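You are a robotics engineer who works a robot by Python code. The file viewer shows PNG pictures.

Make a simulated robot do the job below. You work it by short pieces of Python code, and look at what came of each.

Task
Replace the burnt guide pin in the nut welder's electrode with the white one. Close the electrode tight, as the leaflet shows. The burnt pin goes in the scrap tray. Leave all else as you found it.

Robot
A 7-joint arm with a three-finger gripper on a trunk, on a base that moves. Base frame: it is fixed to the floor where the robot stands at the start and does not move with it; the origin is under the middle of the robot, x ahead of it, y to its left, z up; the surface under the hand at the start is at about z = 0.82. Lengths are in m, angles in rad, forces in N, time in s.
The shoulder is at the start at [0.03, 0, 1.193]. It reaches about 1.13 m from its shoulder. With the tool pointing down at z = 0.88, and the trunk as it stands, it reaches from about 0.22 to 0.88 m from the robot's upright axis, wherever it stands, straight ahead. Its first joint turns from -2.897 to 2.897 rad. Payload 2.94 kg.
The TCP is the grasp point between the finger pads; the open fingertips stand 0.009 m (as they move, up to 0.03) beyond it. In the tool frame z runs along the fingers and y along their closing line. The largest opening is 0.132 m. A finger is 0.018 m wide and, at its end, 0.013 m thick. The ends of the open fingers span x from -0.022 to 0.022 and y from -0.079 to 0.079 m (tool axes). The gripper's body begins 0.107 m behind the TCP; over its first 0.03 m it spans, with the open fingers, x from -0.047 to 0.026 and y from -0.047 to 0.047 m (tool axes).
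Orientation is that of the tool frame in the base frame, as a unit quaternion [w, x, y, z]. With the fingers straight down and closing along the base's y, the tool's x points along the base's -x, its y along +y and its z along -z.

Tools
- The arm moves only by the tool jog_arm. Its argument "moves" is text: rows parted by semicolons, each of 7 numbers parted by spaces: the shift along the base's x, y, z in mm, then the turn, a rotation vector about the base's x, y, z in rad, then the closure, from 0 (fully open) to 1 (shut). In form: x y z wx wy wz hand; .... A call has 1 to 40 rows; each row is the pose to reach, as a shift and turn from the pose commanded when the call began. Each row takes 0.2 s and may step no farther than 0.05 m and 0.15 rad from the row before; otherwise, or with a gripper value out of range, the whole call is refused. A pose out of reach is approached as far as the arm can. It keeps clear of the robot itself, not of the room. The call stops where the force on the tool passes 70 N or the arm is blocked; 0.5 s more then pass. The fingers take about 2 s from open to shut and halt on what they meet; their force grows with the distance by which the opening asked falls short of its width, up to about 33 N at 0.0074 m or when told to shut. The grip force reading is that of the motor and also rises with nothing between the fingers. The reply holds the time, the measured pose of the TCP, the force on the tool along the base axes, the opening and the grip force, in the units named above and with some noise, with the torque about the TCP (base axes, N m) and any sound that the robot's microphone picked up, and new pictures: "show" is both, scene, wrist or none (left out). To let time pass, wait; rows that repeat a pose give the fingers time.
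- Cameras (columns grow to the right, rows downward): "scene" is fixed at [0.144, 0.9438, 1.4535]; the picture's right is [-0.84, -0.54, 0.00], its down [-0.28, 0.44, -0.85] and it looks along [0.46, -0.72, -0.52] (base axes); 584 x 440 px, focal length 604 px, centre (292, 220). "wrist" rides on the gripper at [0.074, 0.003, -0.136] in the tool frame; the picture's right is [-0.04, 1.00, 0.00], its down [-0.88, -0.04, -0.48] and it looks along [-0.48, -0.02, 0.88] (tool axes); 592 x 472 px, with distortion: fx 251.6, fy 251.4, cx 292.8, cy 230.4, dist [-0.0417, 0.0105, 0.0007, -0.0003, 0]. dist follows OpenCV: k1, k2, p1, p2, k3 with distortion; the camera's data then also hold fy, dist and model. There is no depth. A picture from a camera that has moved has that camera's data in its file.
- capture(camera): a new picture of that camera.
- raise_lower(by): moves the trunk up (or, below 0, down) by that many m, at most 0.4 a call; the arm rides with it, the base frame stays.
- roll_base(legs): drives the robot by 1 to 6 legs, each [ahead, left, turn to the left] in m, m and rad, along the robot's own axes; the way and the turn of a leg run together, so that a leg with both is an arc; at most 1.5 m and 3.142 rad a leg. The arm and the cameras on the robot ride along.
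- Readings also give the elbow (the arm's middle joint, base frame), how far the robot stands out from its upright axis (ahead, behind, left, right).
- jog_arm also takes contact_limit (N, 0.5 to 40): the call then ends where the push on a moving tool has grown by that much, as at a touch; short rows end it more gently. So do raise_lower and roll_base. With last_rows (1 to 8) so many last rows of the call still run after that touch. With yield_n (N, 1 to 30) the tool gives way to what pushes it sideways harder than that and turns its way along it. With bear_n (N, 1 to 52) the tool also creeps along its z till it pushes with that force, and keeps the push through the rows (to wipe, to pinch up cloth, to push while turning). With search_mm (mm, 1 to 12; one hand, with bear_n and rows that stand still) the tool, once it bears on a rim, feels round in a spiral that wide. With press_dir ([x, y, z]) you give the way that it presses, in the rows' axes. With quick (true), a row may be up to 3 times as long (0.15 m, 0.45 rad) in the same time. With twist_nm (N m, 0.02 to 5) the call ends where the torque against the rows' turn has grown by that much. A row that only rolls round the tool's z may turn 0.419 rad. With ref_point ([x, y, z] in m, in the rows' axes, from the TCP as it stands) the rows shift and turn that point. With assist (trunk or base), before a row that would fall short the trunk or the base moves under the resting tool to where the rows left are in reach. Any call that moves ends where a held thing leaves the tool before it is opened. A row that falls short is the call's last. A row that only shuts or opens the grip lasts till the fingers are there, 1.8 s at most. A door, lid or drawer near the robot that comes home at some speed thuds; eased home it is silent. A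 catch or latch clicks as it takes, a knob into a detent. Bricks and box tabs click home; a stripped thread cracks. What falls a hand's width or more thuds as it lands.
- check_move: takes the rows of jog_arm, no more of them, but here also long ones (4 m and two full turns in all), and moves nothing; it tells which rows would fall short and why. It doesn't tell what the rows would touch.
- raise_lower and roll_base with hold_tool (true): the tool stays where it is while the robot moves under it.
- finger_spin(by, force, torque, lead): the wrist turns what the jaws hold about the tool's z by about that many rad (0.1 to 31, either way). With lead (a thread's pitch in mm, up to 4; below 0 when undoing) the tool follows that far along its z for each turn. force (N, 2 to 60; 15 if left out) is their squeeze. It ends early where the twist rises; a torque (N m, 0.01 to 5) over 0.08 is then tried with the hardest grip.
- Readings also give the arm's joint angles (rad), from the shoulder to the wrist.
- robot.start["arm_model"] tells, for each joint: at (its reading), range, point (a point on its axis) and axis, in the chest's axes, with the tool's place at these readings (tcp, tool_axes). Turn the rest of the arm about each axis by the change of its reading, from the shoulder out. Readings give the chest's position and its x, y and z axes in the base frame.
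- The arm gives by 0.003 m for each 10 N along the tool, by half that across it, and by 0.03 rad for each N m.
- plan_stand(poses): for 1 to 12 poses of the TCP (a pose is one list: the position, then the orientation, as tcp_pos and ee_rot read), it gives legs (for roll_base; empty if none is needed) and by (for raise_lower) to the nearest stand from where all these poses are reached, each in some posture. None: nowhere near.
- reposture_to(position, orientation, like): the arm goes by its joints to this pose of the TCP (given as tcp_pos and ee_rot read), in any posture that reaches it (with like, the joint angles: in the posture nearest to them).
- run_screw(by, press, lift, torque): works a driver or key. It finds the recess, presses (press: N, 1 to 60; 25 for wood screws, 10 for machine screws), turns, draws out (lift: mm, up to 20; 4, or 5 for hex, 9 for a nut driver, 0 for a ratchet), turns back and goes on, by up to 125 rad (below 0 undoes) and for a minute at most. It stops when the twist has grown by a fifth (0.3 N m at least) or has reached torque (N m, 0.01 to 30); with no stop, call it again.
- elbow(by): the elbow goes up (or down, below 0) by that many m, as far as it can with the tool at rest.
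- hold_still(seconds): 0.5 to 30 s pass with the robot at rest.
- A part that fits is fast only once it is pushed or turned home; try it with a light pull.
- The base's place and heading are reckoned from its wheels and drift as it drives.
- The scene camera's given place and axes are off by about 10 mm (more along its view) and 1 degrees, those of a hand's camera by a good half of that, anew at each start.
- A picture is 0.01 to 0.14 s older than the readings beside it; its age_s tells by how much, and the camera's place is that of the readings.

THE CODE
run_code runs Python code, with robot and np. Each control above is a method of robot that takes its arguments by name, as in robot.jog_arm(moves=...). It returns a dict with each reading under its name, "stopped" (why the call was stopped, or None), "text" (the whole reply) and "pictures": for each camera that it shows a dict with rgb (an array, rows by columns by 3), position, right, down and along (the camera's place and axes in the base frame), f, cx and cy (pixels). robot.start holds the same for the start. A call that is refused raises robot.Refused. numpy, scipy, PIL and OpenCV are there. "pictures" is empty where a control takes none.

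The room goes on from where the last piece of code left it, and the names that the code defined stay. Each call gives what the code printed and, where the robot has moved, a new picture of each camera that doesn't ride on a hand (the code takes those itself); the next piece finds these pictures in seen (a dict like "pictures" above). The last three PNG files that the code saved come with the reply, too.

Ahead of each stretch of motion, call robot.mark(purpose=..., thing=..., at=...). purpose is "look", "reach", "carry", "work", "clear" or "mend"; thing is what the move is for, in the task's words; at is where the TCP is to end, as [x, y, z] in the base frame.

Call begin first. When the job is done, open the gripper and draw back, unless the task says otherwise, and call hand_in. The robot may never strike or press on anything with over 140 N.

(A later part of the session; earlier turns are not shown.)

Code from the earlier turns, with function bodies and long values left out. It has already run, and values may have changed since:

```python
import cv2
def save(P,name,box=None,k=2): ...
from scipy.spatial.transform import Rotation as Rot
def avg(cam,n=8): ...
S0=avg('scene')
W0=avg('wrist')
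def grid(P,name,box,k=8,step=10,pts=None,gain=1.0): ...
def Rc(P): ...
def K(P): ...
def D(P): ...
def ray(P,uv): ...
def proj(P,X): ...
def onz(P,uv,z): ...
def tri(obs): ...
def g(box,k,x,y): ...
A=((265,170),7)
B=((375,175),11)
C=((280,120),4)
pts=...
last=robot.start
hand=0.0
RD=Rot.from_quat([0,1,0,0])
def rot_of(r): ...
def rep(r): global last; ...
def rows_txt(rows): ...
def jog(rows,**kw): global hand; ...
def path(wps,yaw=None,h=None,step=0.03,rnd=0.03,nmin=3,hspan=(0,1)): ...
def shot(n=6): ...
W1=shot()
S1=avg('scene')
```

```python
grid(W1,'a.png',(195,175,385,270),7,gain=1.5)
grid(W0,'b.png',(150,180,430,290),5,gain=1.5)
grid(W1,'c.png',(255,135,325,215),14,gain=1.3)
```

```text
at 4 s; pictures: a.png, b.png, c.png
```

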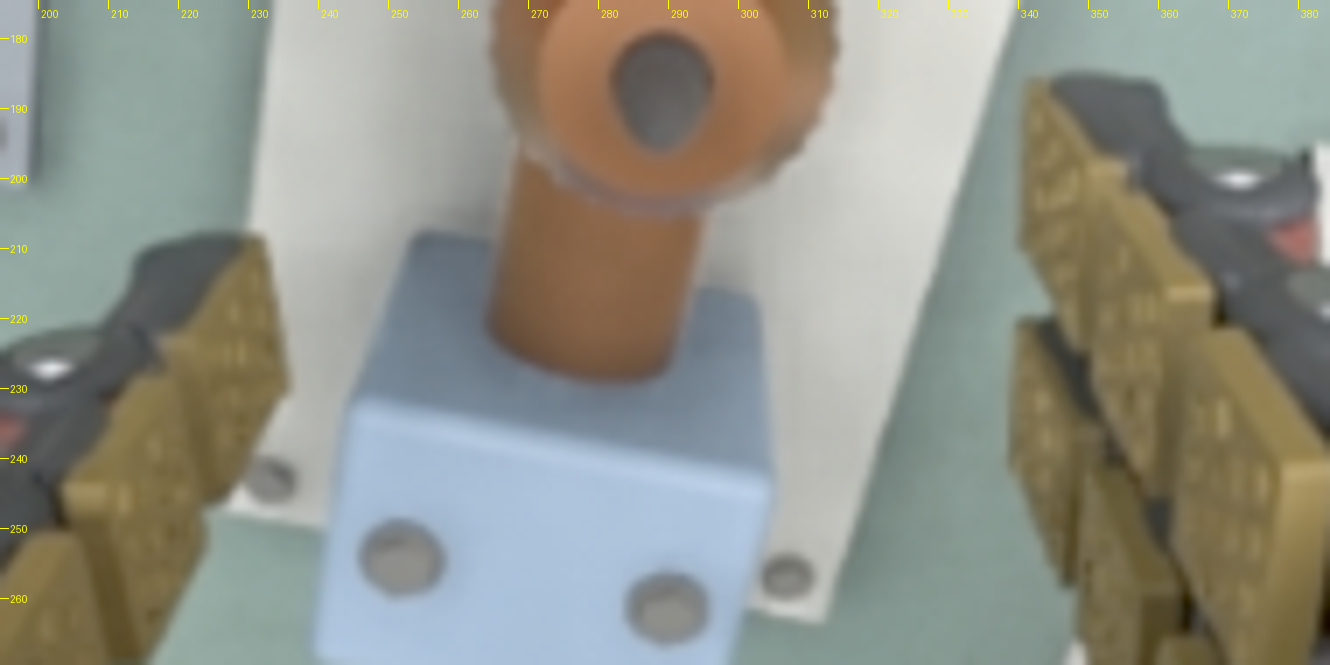

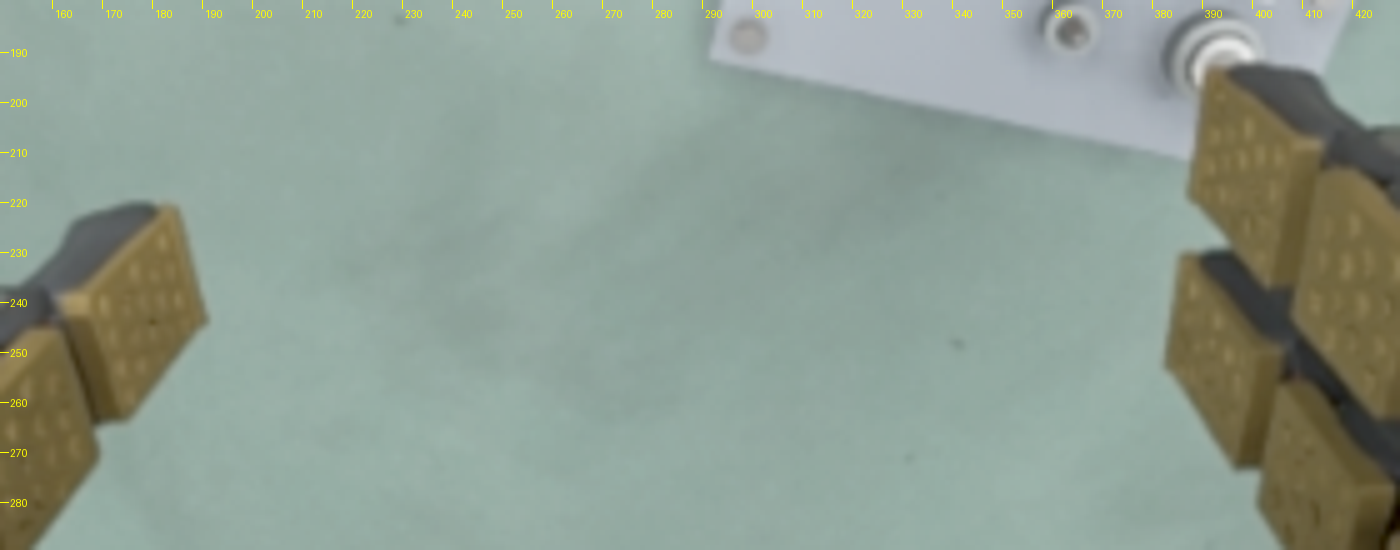

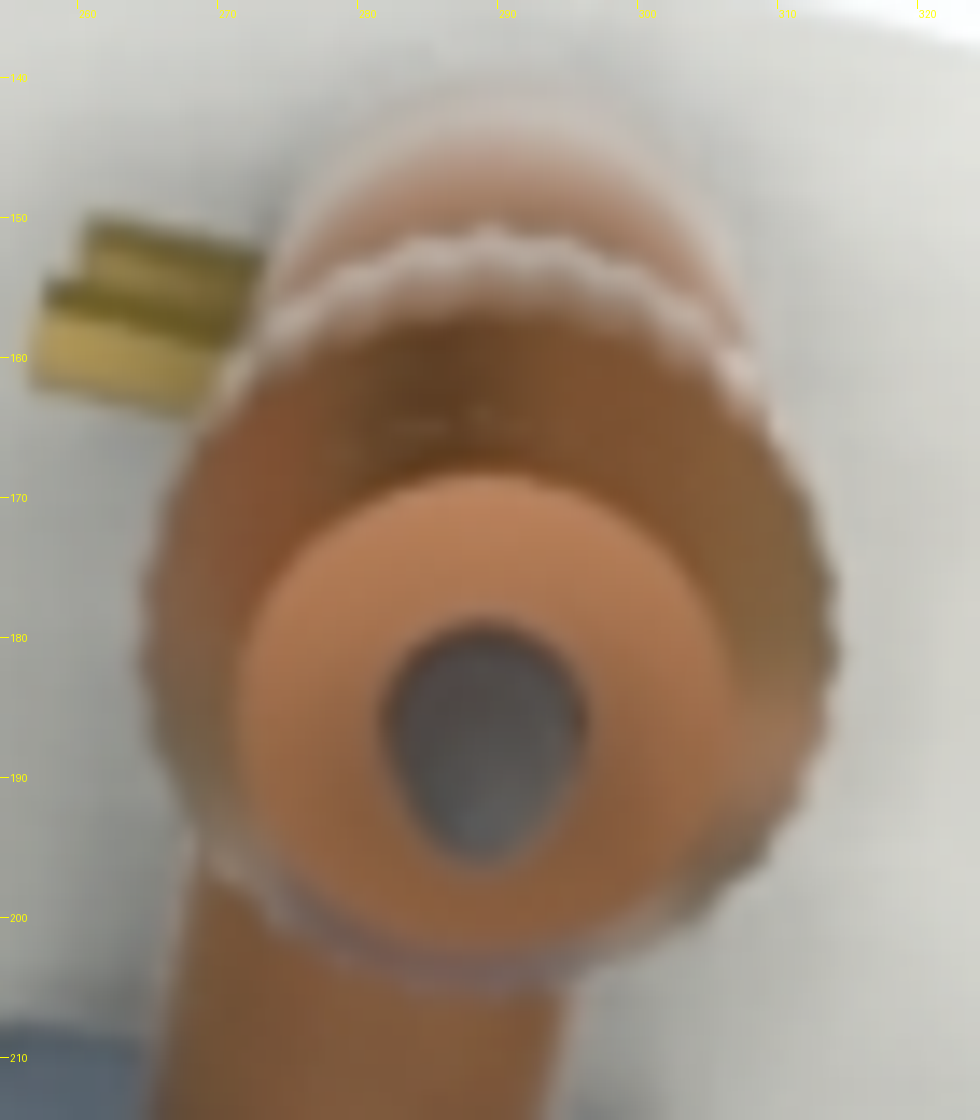

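```python
from scipy.optimize import least_squares
# nominal mount
def mount(P): return P['R'].T@(P['position']-P['tcp']), P['R'].T@Rc(P)
print(mount(W0),mount(W1))
mp0=(mount(W0)[0]+mount(W1)[0])/2; mR0=Rot.from_matrix([mount(W0)[1],mount(W1)[1]]).mean().as_matrix()
views={'W0':W0,'W1':W1}
obs=[]  # (view,name,uv,sigma)
for n,(a,b) in pts.items():
    sg=1.5 if n.startswith('tray') or n in('sp_br','sock','peg') else .5
    obs+= [('S',n,a,sg),('W0',n,b,sg)]
A1=((205,90),6);B1=((40,105),7);C1=((255,135),14)
obs+=[('W1','wp_fr',g(*A1,234,42),.4),('W1','wp_fl',g(*A1,904,207),.4),('W1','capTop',g(*C1,484,714),.3),
('W1','sp_fr',g(*B1,69,95),.5),('W1','sp_fl',g(*B1,1133,317),.5),('W1','sp_br',g(*B1,146,487),.5),('W1','speck',g(*B1,491,60),.5),
('W1','peg',g(*B1,617,432),1),('W1','sock',g(*B1,884,487),1),('W1','wtip',g(*B1,748,562),.7),('S','wtip',g(*B,279,147),.5),
('W1','bolt1',g(*A1,284,990),.5),('W1','bolt2',g(*A1,511,1033),.5),('S','bolt1',g(*A,445,130),.7),('S','bolt2',g(*A,306,193),.7),
('W1','lab1',g(*A1,361,126),.5),('W1','lab2',g(*A1,762,220),.5),('W1','lab3',g(*A1,745,296),.5),('W1','lab4',g(*A1,349,204),.5),
('S','lab1',g(*A,955,662),.7),('S','lab2',g(*A,714,813),.7),('S','lab3',g(*A,670,783),.7),('S','lab4',g(*A,913,635),.7),
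('W0','lab1',g(*C,843,91),.7),('W0','lab2',g(*C,1037,143),.7),('W0','lab3',g(*C,1015,181),.7),('W0','lab4',g(*C,824,131),.7)]
# finger obs: (cam, view, opening key, finger x, side, corner sign, uv)
fobs=[];fw={'a':.1322,'b':.0765}
def addf(key,box,L):
    for (fx,sd,c),p in zip([(0,-1,1),(0,-1,-1),(1,1,1),(1,1,-1),(-1,1,1),(-1,1,-1)],L):
        if p is not None: fobs.append(('W',None,key,fx,sd,c,g(*box,*p)))
addf('b',((195,175),7),[(264,236),(290,388),(1026,78),(1020,245),(1016,320),(1009,463)])
addf('a',((150,180),5),[(177,206),(208,322),(1206,68),(1187,196),(1181,255),(1165,365)])
fobs+=[('S','W1','b',0,-1,-1,g((330,125),14,620,398)),('S','W1','b',0,-1,1,g((330,125),14,757,432))]
level=[['wp_fr','wp_fl','lab1','lab2','lab3','lab4'],['sp_fr','sp_fl','sp_br'],['tray1','tray2','tray3','tray4']]
plumb=[['sock','wtip']]
extra=[]
def toolpose(P):
    R=Rc(P)@mR0.T; return P['position']-R@mp0,R
def mk(P,pos,R):
    Q=dict(P);Q['position']=pos;Q['right'],Q['down'],Q['along']=R.T;return Q
def wcam(P,m,e=np.zeros(6)):
    t,R=toolpose(P); t=t+e[:3];R=Rot.from_rotvec(e[3:]).as_matrix()@R
    return mk(P,t+R@(mp0+m[:3]),R@Rot.from_rotvec(m[3:]).as_matrix()@mR0)
def tcam(m): return mk(W0,mp0+m[:3],Rot.from_rotvec(m[3:]).as_matrix()@mR0)
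def scam(P,s): return mk(P,S0['position']+s[:3],Rot.from_rotvec(s[3:]).as_matrix()@Rc(S0))
def BA():
    global sol,X,ZT
    names=sorted({o[1] for o in obs}); vn=list(views); fk=list(fw)
    X0=[tri([((S0 if o[0]=='S' else views[o[0]]),o[2]) for o in obs if o[1]==n])[0] for n in names]
    x0=np.r_[np.zeros(12),np.zeros(6*len(vn)),np.ravel(X0),[.02]*len(fk),[0]*len(fk),.009,.013]
    def un(x):
        i=12;E=dict(zip(vn,x[i:i+6*len(vn)].reshape(-1,6)));i+=6*len(vn)
        X=dict(zip(names,x[i:i+3*len(names)].reshape(-1,3)));i+=3*len(names)
        zt=dict(zip(fk,x[i:]));i+=len(fk);dw=dict(zip(fk,x[i:]))
        return x[:6],x[6:12],E,X,zt,dw,x[-2],x[-1]
    def res(x):
        s,m,E,X,zt,dw,hw,fx0=un(x)
        cams={v:wcam(views[v],m,E[v]) for v in vn};cams['S']=scam(S0,s);T=tcam(m)
        r=[s[:3]/.01,s[3:]/.015,m[:3]/.004,m[3:]/.008,[(zt['a']-.009)/.001,(hw-.009)/.001,(fx0-.013)/.0005],np.array(list(dw.values()))/.001]
        for v in vn: r+=[E[v][:3]/.0003,E[v][3:]/.001]
        for v in cams:
            oo=[o for o in obs if o[0]==v]
            if oo: r.append(((proj(cams[v],[X[o[1]] for o in oo])-[o[2] for o in oo])/np.array([o[3] for o in oo])[:,None]).ravel())
        for c,v,k,fx,sd,cs,uv in fobs:
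            p=np.array([fx*fx0+cs*hw,sd*(fw[k]+dw[k])/2,zt[k]])
            if c=='W': r.append((proj(T,p)[0]-uv)/.5)
            else:
                t,R=toolpose(views[v]); r.append((proj(cams['S'],t+R@p)[0]-uv)/.4)
        for L in level:
            z=np.array([X[n][2] for n in L]); r.append((z-z.mean())/.0003)
        for L in plumb:
            z=np.array([X[n][:2] for n in L]); r.append((z-z.mean(0)).ravel()/.0004)
        for f in extra: r.append(np.ravel(f(X)))
        return np.concatenate(r)
    o=least_squares(res,x0,x_scale=.001,loss='soft_l1',f_scale=2)
    s,m,E,X,ZT,dw,hw,fx0=un(o.x); sol=(s,m,E)
    sd=un(np.sqrt(np.diag(np.linalg.inv(o.jac.T@o.jac))))
    print('cost',o.cost,len(o.fun)-len(x0),'s',s,'m',m,'sd',sd[1]);print({k:round(v,4) for k,v in ZT.items()},{k:round(v,4) for k,v in dw.items()},hw,fx0)
    for n in names: print(n,X[n],sd[3][n])
BA()
```

```text
(array([ 0.0731,  0.0055, -0.1357]), array([[-0.0414, -0.8781, -0.4766],
       [ 0.9991, -0.0366, -0.0193],
       [-0.0005, -0.477 ,  0.8789]])) (array([ 0.0738,  0.0049, -0.1355]), array([[-0.0428, -0.879 , -0.4748],
       [ 0.9991, -0.0369, -0.0216],
       [ 0.0015, -0.4753,  0.8798]]))
cost 16.756214502291648 90 s [ 0.006  -0.0101 -0.003  -0.0029  0.014  -0.0004] m [ 0.0022  0.0026 -0.0036  0.0001  0.0157  0.001 ] sd [0.001  0.0004 0.0013 0.0022 0.0061 0.0015]
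{'a': np.float64(0.0092), 'b': np.float64(0.0277)} {'a': np.float64(0.0002), 'b': np.float64(0.0006)} 0.008786655461422663 0.013065406984865646
bolt1 [0.606  0.0836 0.9234] [0.0016 0.001  0.0024]
bolt2 [0.6194 0.1308 0.9224] [0.0016 0.0008 0.0023]
capTop [0.5032 0.1358 0.9697] [0.0007 0.0004 0.0014]
lab1 [0.4442 0.1047 0.8317] [0.0014 0.0008 0.0016]
lab2 [0.4667 0.192  0.8317] [0.0014 0.0008 0.0016]
lab3 [0.4822 0.1884 0.8318] [0.0015 0.0008 0.0016]
lab4 [0.4594 0.1007 0.8318] [0.0015 0.0008 0.0016]
peg [ 0.5053 -0.092   0.8439] [0.0018 0.0019 0.003 ]
sock [ 0.5188 -0.0417  0.8411] [0.0014 0.0014 0.0028]
sp_br [ 0.5156 -0.2132  0.8241] [0.0018 0.0015 0.0016]
sp_fl [0.4913 0.0097 0.8241] [0.0015 0.0008 0.0016]
sp_fr [ 0.4386 -0.1927  0.8241] [0.0016 0.001  0.0016]
speck [ 0.4371 -0.1103  0.8176] [0.0016 0.0009 0.0017]
tray1 [ 0.2649 -0.2119  0.8467] [0.0021 0.0019 0.0024]
tray2 [ 0.367  -0.2389  0.8467] [0.0022 0.0021 0.0024]
tray3 [ 0.4019 -0.1078  0.8467] [0.0022 0.0021 0.0024]
tray4 [ 0.2987 -0.0805  0.8467] [0.002  0.0019 0.0024]
wp_fl [0.4647 0.2233 0.8317] [0.0014 0.0008 0.0016]
wp_fr [0.4268 0.0788 0.8315] [0.0014 0.0008 0.0016]
wtip [ 0.5187 -0.0416  0.8945] [0.0013 0.0014 0.002 ]
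at 4 s; pictures: none, as the robot has not moved
```

```python
def ring(c,z,d,n=48):
    a=np.linspace(0,2*np.pi,n,endpoint=False); return np.c_[c[0]+d/2*np.cos(a),c[1]+d/2*np.sin(a),np.full(n,z)]
def SC(P): return scam(P,sol[0])
def WC(P): return wcam(P,sol[1])
E0=X['capTop'][:2].copy()
rs=np.vstack([ring(E0,z,d) for z,d in [(.9697,.0315),(.9545,.047),(.9265,.047),(.9225,.0455),(.8317,.0455)]])
grid(S1,'a.png',(340,175,400,275),11,pts=proj(SC(S1),rs),gain=1.4)
grid(W1,'b.png',(255,135,325,215),14,pts=proj(WC(W1),rs))
N0=X['wtip'][:2].copy();G0=X['peg'][:2].copy()
rs=np.vstack([ring(N0,z,d,24) for z,d in [(.824,.030),(.835,.030),(.841,.02),(.878,.0128)]]+[ring(G0,z,d,24) for z,d in [(.824,.017),(.835,.017)]])
grid(S1,'c.png',(382,182,425,228),22,pts=proj(SC(S1),rs),gain=1.2)
```

```text
at 4 s; pictures: a.png, b.png, c.png
```

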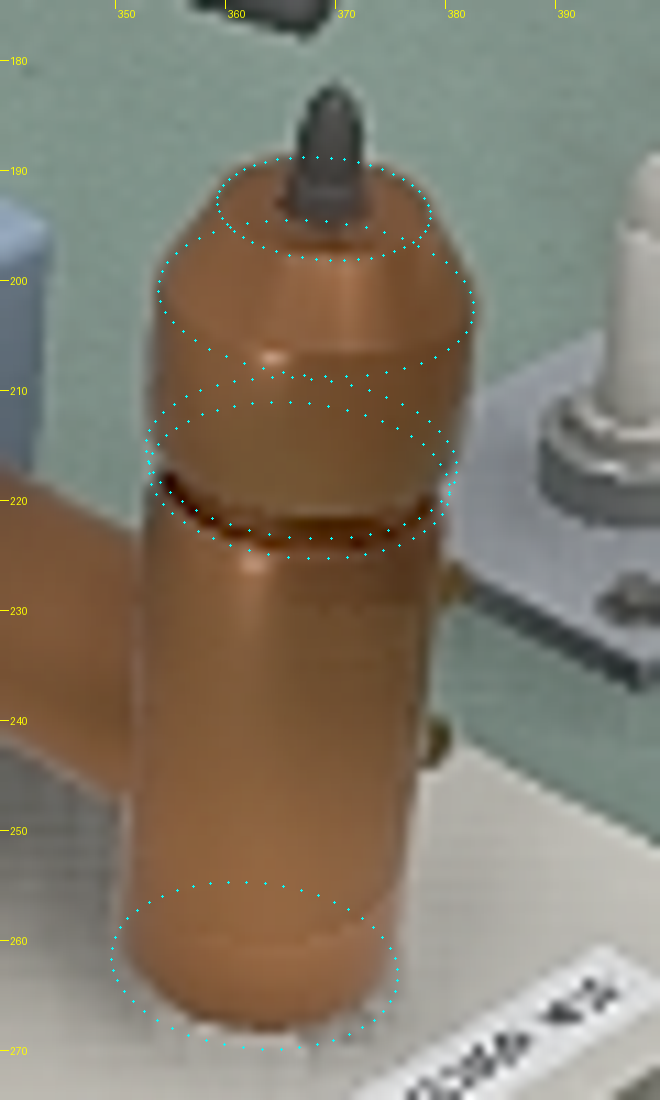

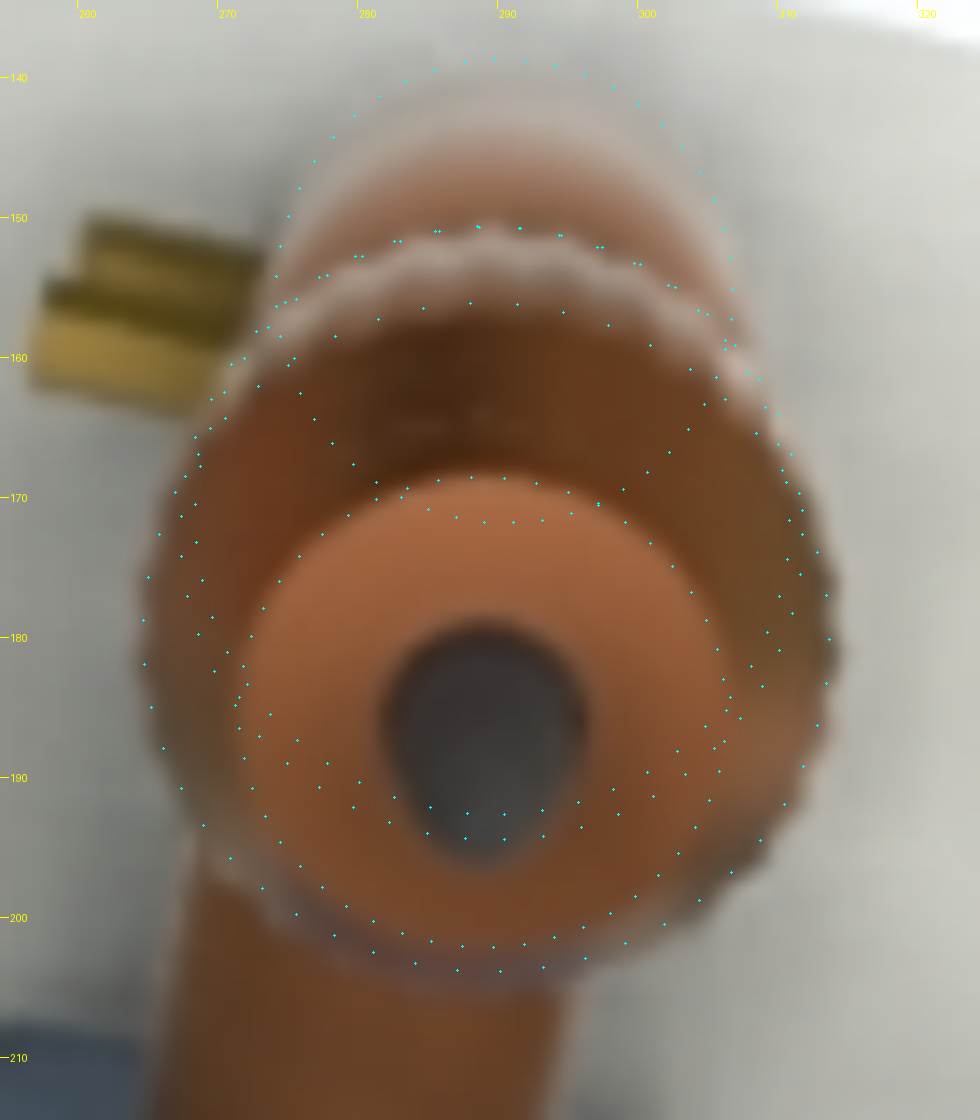

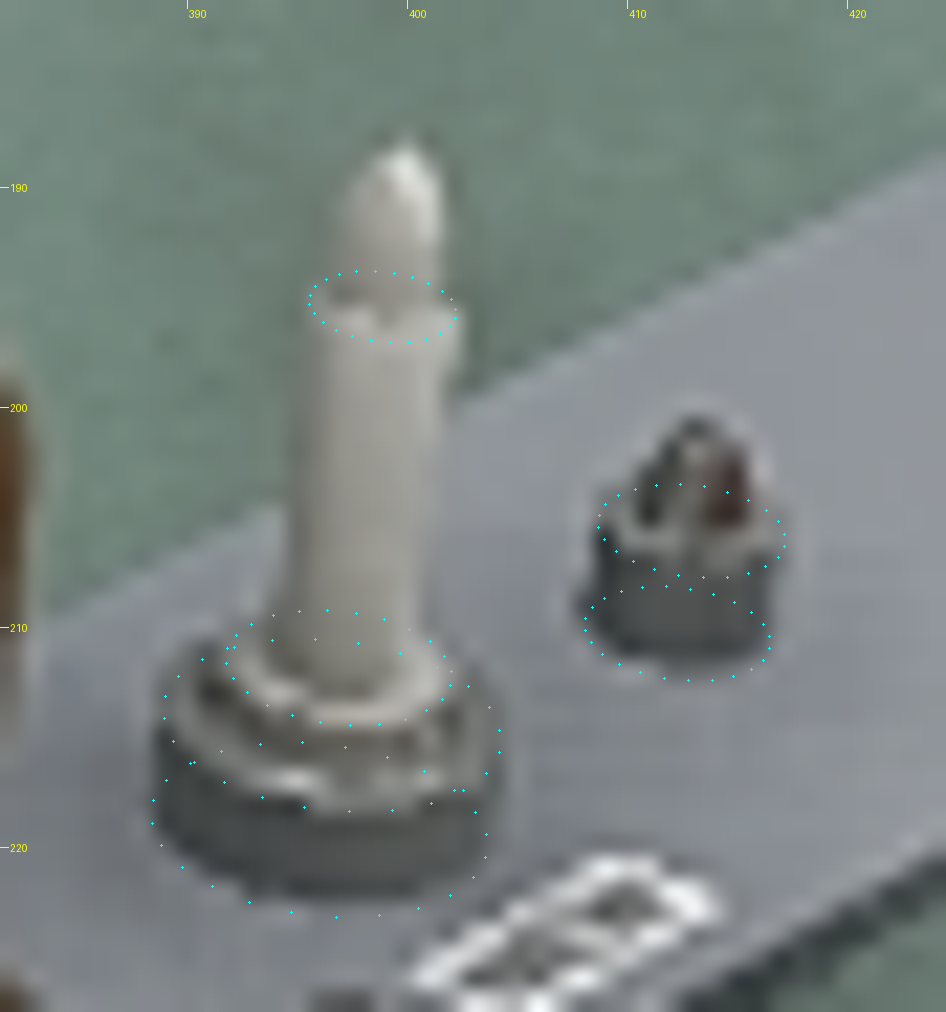

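```python
def cl(w): return float(np.clip(1-w/.132,0,1))
robot.mark(purpose='reach',thing='electrode cap',at=[*E0,0.966])
jog(path([[*E0,1.01],[*E0,0.966]],yaw=0,h=cl(.060),step=0.02))
W2=shot(); S2=avg('scene')
rs=np.vstack([ring(E0,z,d) for z,d in [(.9697,.0315),(.958,.047),(.930,.047)]])
grid(W2,'a.png',(220,165,360,300),8,pts=proj(WC(W2),rs)); grid(S2,'b.png',(325,160,405,250),10,gain=1.3)
print(toolpose(W2))
```

```text
t 5.4 p [0.5022, 0.1355, 0.9672] rv [ 0.    -0.002  0.   ] F [0.8, -0.6, -0.1] M [0.01, 0.02, 0.0] w 0.0599 ff 0.0 j7 0.279 stop None
(array([0.5026, 0.1336, 0.967 ]), array([[-1.    ,  0.0006,  0.0032],
       [ 0.0006,  1.    , -0.0006],
       [-0.0032, -0.0006, -1.    ]]))
at 5 s; pictures: scene, a.png, b.png
```

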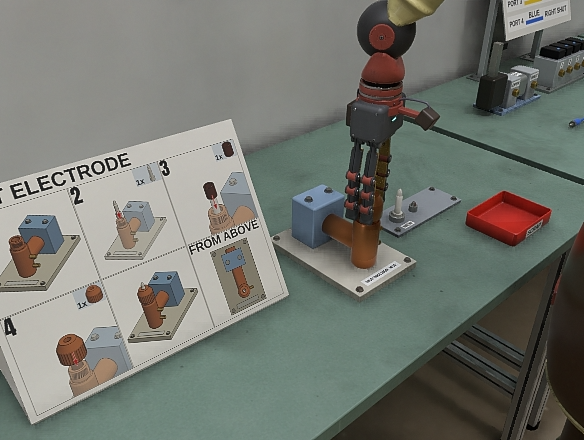

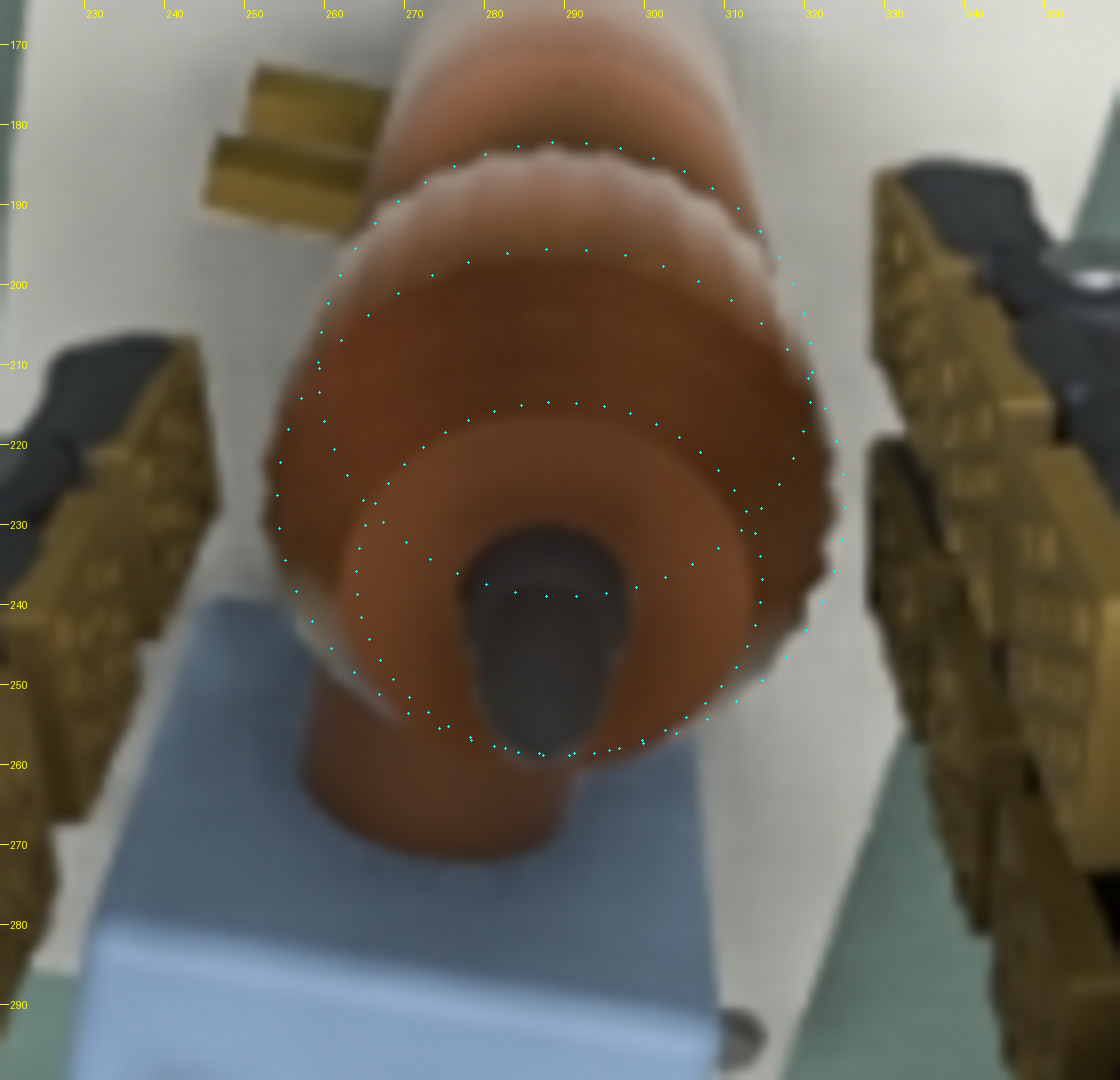

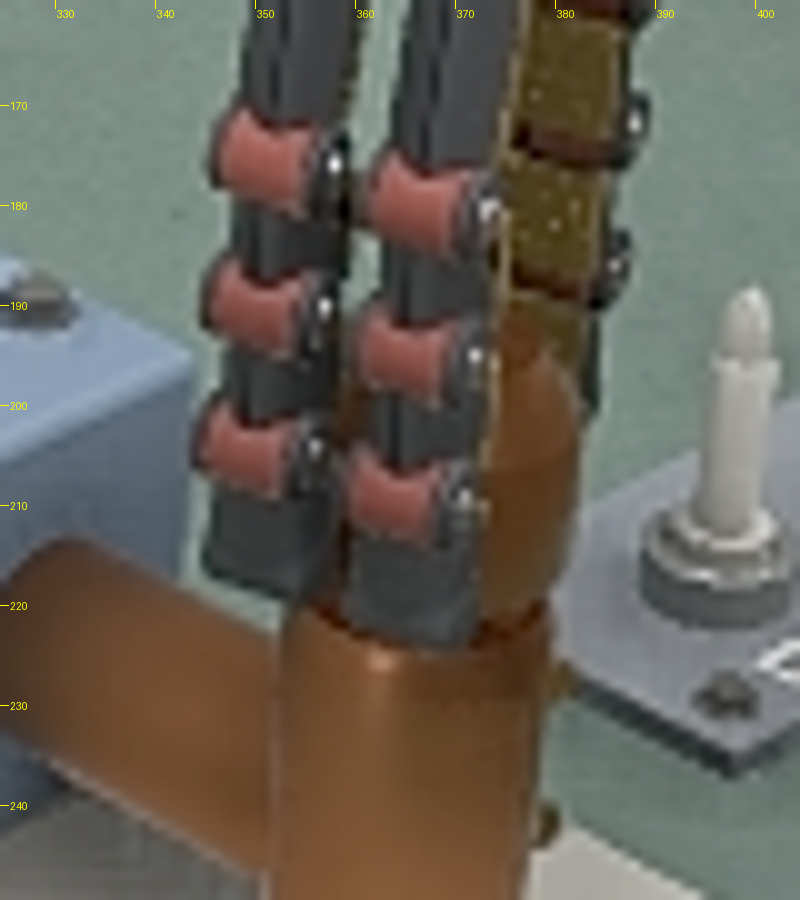

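```python
for i in range(5):
    P=robot.capture(camera='wrist')['pictures']['wrist']; print(P['position'],P['right'],P['along'])
print(mount(W2)[0],mount(W1)[0],mount(W0)[0])
AM=robot.start['arm_model']
def fk(r):
    q=np.array(r['joint angles'])-AM['at'];p=np.array(AM['tcp']);R=np.array(AM['tool_axes']).T
    for i in range(6,-1,-1):
        a=np.array(AM['axis'][i]);Ri=Rot.from_rotvec(a/np.linalg.norm(a)*q[i]).as_matrix();c=np.array(AM['point'][i])
        p=c+Ri@(p-c);R=Ri@R
    Cx=np.array(r['chest axes']).T
    return np.array(r['chest position'])+Cx@p,Cx@R
print(fk(last)[0],fk(robot.start)[0]); print(last['text'])
for P in (W0,W1,W2):
    R=Rc(P)@mR0.T; print(P['position']-R@[.074,.003,-.136],P['tcp'])
```

```text
[0.4287 0.1389 1.1024] [ 0.0426  0.9991 -0.001 ] [ 0.4785 -0.0213 -0.8778]
[0.4287 0.1389 1.1024] [ 0.0426  0.9991 -0.001 ] [ 0.4785 -0.0213 -0.8778]
[0.4287 0.1389 1.1024] [ 0.0426  0.9991 -0.001 ] [ 0.4785 -0.0213 -0.8778]
[0.4287 0.1389 1.1024] [ 0.0426  0.9991 -0.001 ] [ 0.4785 -0.0213 -0.8778]
[0.4287 0.1389 1.1024] [ 0.0426  0.9991 -0.001 ] [ 0.4785 -0.0213 -0.8778]
[ 0.0732  0.0034 -0.1353] [ 0.0738  0.0049 -0.1355] [ 0.0731  0.0055 -0.1357]
[0.5002 0.1357 0.97  ] [ 0.4482 -0.2098  1.1012]
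time_s: 5.4
tcp_pos: [0.5022, 0.1355, 0.9672]
ee_rot: [0.001, 0.0, 1.0, 0.0]
contact_force: [0.8, -0.6, -0.1]
moment: [0.01, 0.02, 0.0]
grip_width: 0.0599
finger_force: 0.0
joint angles: [-0.279, 0.159, 0.569, 1.805, -0.002, 0.6, 0.279]
elbow: [0.2352, 0.0559, 1.5538]
joints allow a turn about the tool's z of: [2.618, -3.142]
trunk travel left (down, up): [-0.257, 0.283]
robot x, y, heading: [-0.0014, -0.0007, -0.004]
stands out: [0.563, 0.27, 0.278, 0.27]
chest position: [0.0054, 0.0016, 1.1924]
chest axes: [[1.0, 0.0, -0.004], [0.0, 1.0, -0.0019], [0.004, 0.0019, 1.0]]
[ 0.4524 -0.209   1.0987] [ 0.4513 -0.2116  1.099 ]
[0.5102 0.1371 1.0505] [0.5101 0.1353 1.051 ]
[0.5031 0.1358 0.9666] [0.5022 0.1355 0.9672]
at 5 s; pictures: none, as the robot has not moved
```

```python
mp0=np.array([.074,.003,-.136])
views['W2']=W2; A2=((220,165),8)
obs+=[('W2','capTop',g(*A2,546,592),.3)]
fw['c']=.0599; addf('c',A2,[(198,338),(219,510),(875,173),(872,356),(872,440),(867,602)])
import inspect
src=None
grid(W2,'a.png',(190,80,400,200),6)
def intool(uv,z):
    T=tcam(sol[1]); return onz(T,uv,z)
BA()
print(intool(g(*A2,546,592),toolpose(W2)[0][2]-X['capTop'][2]))
```

```text
cost 20.412389987526176 103 s [ 0.0064 -0.0086 -0.0049 -0.0036  0.0123 -0.0005] m [ 0.0018  0.005  -0.0028  0.0013  0.0138  0.0014] sd [0.0008 0.0004 0.0012 0.0021 0.0045 0.0015]
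{'a': np.float64(0.0091), 'b': np.float64(0.0275), 'c': np.float64(0.0292)} {'a': np.float64(-0.0), 'b': np.float64(0.0004), 'c': np.float64(0.0008)} 0.008725996285739555 0.012967156220749586
bolt1 [0.6069 0.0853 0.9232] [0.0015 0.001  0.0023]
bolt2 [0.6202 0.1325 0.9222] [0.0015 0.0008 0.0022]
capTop [0.504  0.1374 0.9693] [0.0005 0.0003 0.0013]
lab1 [0.4453 0.1063 0.8312] [0.0011 0.0007 0.0016]
lab2 [0.4679 0.1935 0.8312] [0.0011 0.0008 0.0016]
lab3 [0.4833 0.19   0.8313] [0.0011 0.0008 0.0016]
lab4 [0.4606 0.1024 0.8313] [0.0011 0.0008 0.0016]
peg [ 0.5064 -0.0902  0.8438] [0.0016 0.0018 0.0029]
sock [ 0.5197 -0.0399  0.8409] [0.0012 0.0013 0.0027]
sp_br [ 0.5167 -0.2115  0.824 ] [0.0014 0.0015 0.0016]
sp_fl [0.4924 0.0114 0.8239] [0.0011 0.0007 0.0015]
sp_fr [ 0.4396 -0.1908  0.824 ] [0.0012 0.001  0.0016]
speck [ 0.4383 -0.1085  0.8174] [0.0012 0.0009 0.0017]
tray1 [ 0.2661 -0.2099  0.8463] [0.0018 0.0019 0.0024]
tray2 [ 0.3681 -0.2368  0.8463] [0.0019 0.0021 0.0024]
tray3 [ 0.4031 -0.1059  0.8463] [0.002  0.0021 0.0024]
tray4 [ 0.3    -0.0787  0.8463] [0.0017 0.0019 0.0024]
wp_fl [0.4659 0.2248 0.8312] [0.001  0.0007 0.0016]
wp_fr [0.4279 0.0805 0.831 ] [0.001  0.0007 0.0016]
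wtip [ 0.5196 -0.0399  0.8943] [0.0011 0.0014 0.002 ]
[-0.001   0.0012 -0.0027]
at 5 s; pictures: a.png
```

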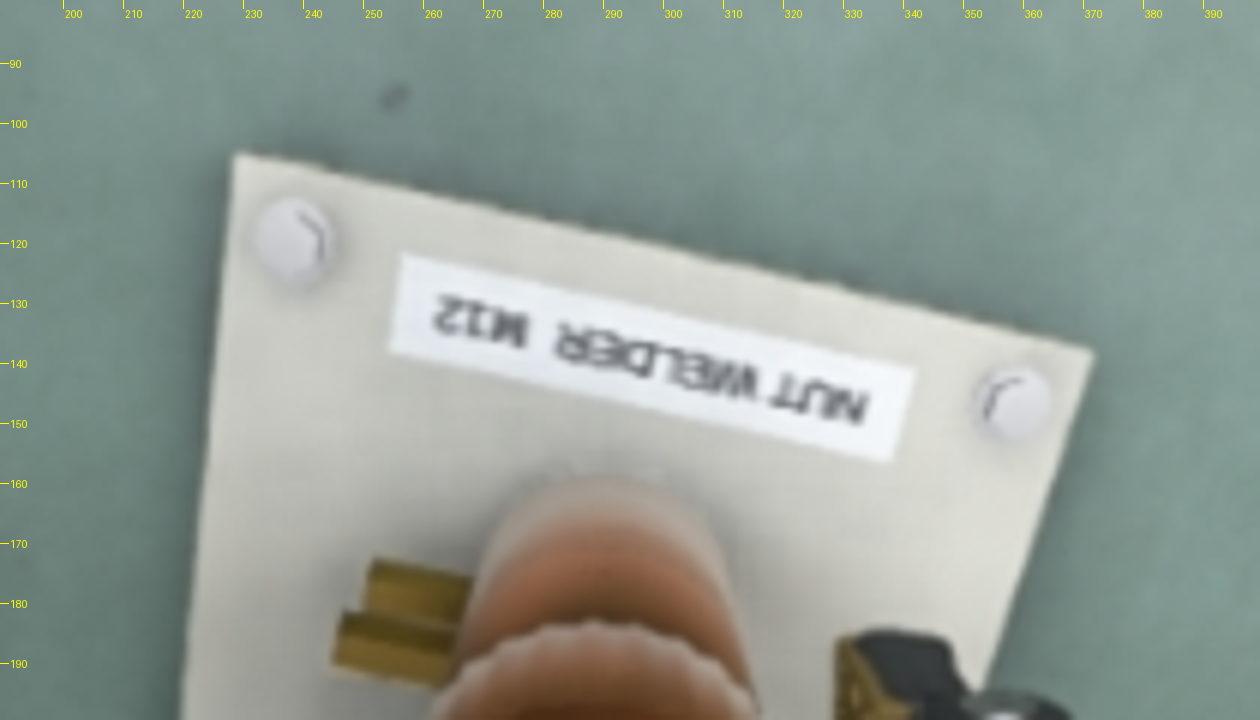

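```python
B2=((190,80),6)
obs+=[('W2',n,g(*B2,*p),.4) for n,p in dict(wp_fr=(234,150),wp_fl=(1096,352),lab1=(402,253),lab2=(916,368),lab3=(891,464),lab4=(388,352)).items()]
robot.mark(purpose='reach',thing='electrode cap',at=[.504,.137,0.9655])
r=jog([[1,1.1,-1.5,0,0,0,cl(.054)],[1,1.1,-1.5,0,0,0,1],[1,1.1,-1.5,0,0,0,1]])
print(r['text'])
W3=shot(); print(toolpose(W3)[0])
grid(W3,'a.png',(220,165,360,300),8)
```

```text
t 6.6 p [0.5049, 0.1369, 0.9659] rv [-0.002  0.     0.   ] F [3.3, 0.0, 1.8] M [-0.01, 0.03, 0.05] w 0.0469 ff 32.4 j7 0.284 stop None
time_s: 6.6
tcp_pos: [0.5049, 0.1369, 0.9659]
ee_rot: [0.0, 0.0, 1.0, -0.001]
contact_force: [3.3, 0.0, 1.8]
mean force: [1.96, 0.0, 0.8]
moment: [-0.01, 0.03, 0.05]
grip_width: 0.0469
finger_force: 32.4
joint angles: [-0.281, 0.166, 0.569, 1.798, -0.003, 0.602, 0.284]
elbow: [0.2387, 0.0607, 1.5522]
joints allow a turn about the tool's z of: [2.618, -3.142]
trunk travel left (down, up): [-0.257, 0.283]
robot x, y, heading: [-0.0014, -0.0007, -0.004]
stands out: [0.566, 0.27, 0.278, 0.27]
chest position: [0.0042, 0.0035, 1.1924]
chest axes: [[1.0, 0.0, -0.0043], [0.0, 1.0, -0.002], [0.0043, 0.002, 1.0]]
[0.5049 0.1379 0.9641]
at 7 s; pictures: scene, a.png
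```

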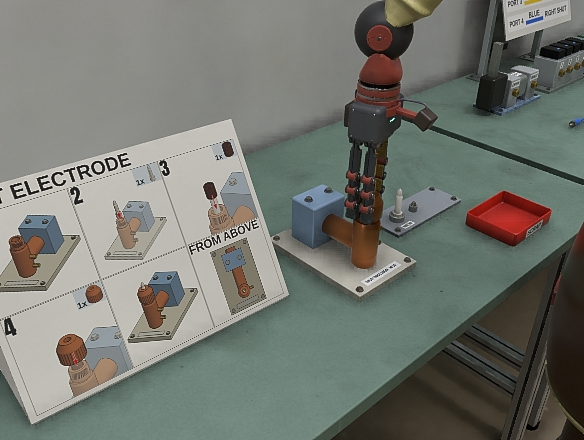

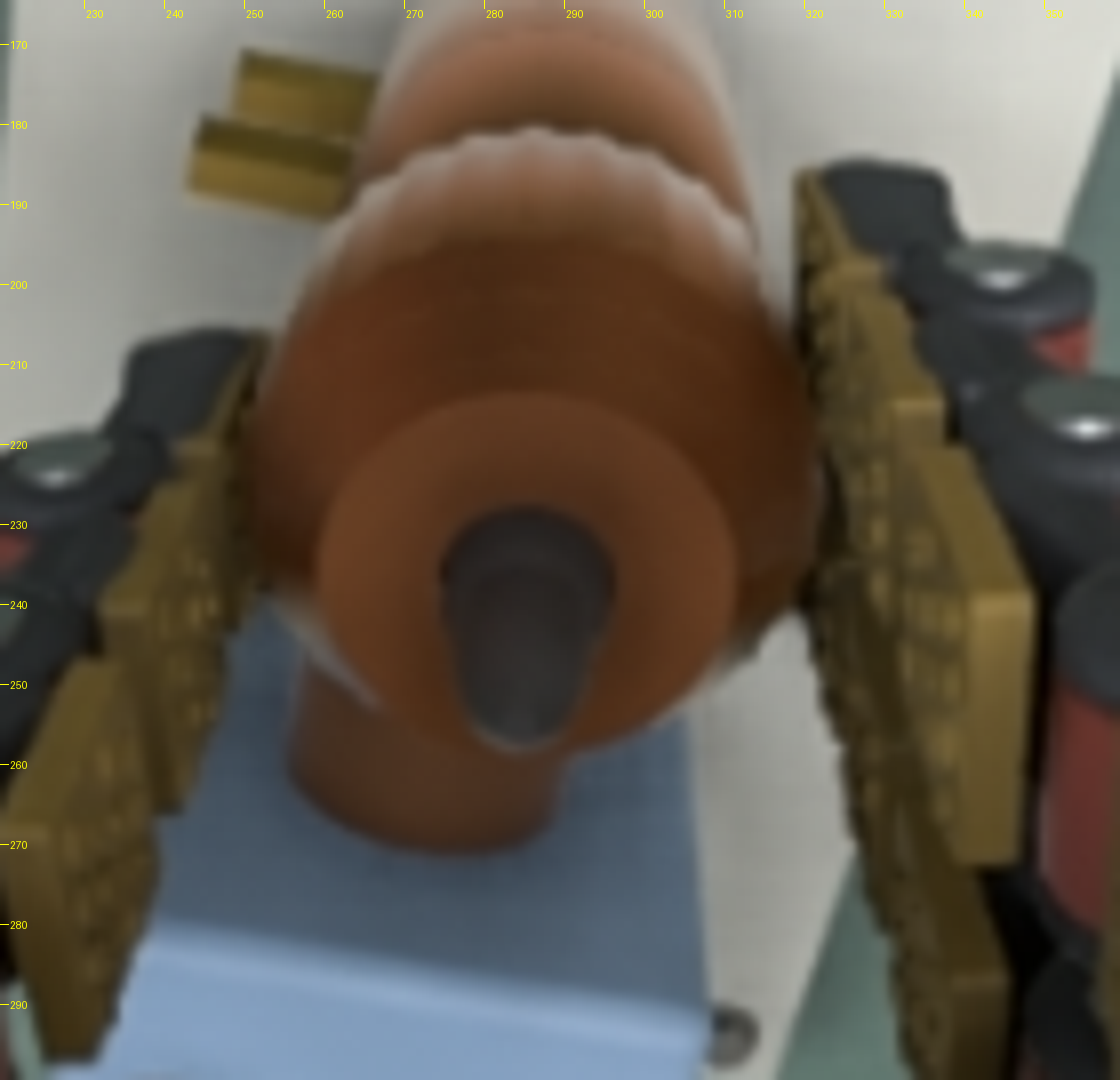

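```python
print(intool(g(*A2,527,574),-.0043))
robot.mark(purpose='work',thing='electrode cap (unscrew)',at=[.5045,.137,0.972])
r=rep(robot.finger_spin(by=-25,force=25,torque=2.0,lead=-2.0))
print(r['text'])
W4=shot(); print(toolpose(W4)[0]); S4=avg('scene')
save(W4,'a.png'); grid(S4,'b.png',(325,160,405,250),10,gain=1.3)
```

```text
[ 0.0016 -0.0001 -0.0043]
t 66.3 p [0.5047, 0.136, 0.9755] rv [0.006 0.009 2.82 ] F [-1.6, 0.8, -4.7] M [0.05, 0.03, 0.0] w 0.0469 ff 32.0 j7 -2.532 stop it has come off its thread and is still held
time_s: 66.3
tcp_pos: [0.5047, 0.136, 0.9755]
ee_rot: [0.003, 0.987, -0.16, -0.002]
contact_force: [-1.6, 0.8, -4.7]
moment: [0.05, 0.03, 0.0]
grip_width: 0.0469
finger_force: 32.0
joint angles: [-0.281, 0.127, 0.613, 1.761, -0.007, 0.646, -2.532]
elbow: [0.2305, 0.0603, 1.5511]
trunk travel left (down, up): [-0.257, 0.283]
robot x, y, heading: [-0.0014, -0.0007, -0.004]
stands out: [0.599, 0.27, 0.278, 0.27]
chest position: [0.0041, 0.0036, 1.1924]
chest axes: [[1.0, 0.0, -0.0042], [0.0, 1.0, -0.0021], [0.0042, 0.0021, 1.0]]
fingers rolled: -24.784
strokes: 9
stopped: it has come off its thread and is still held
[0.5047 0.1365 0.9751]
at 66 s; pictures: scene, a.png, b.png
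```

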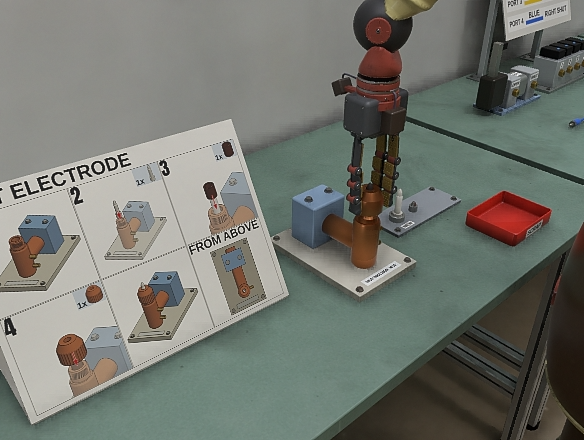

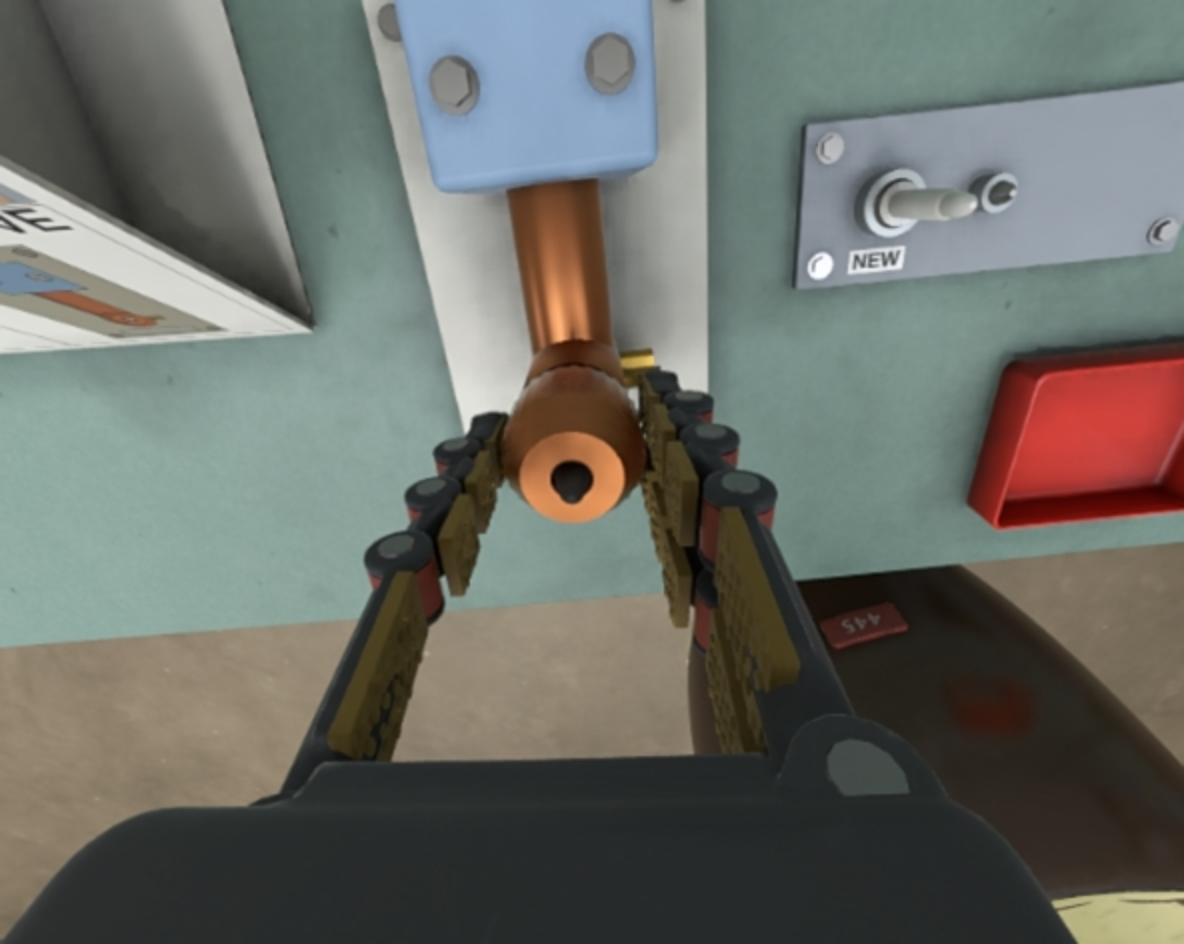

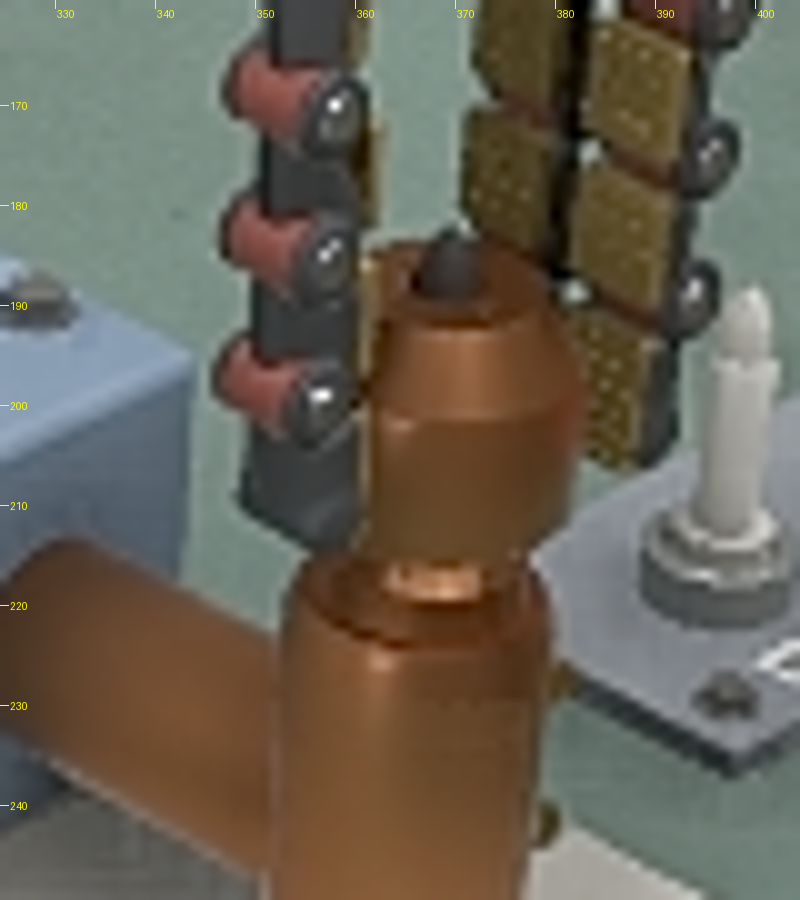

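```python
grid(W4,'a.png',(385,35,592,165),6); grid(W4,'b.png',(220,165,360,300),8); grid(W4,'c.png',(180,0,360,110),6)
```

```text
at 66 s; pictures: a.png, b.png, c.png
```

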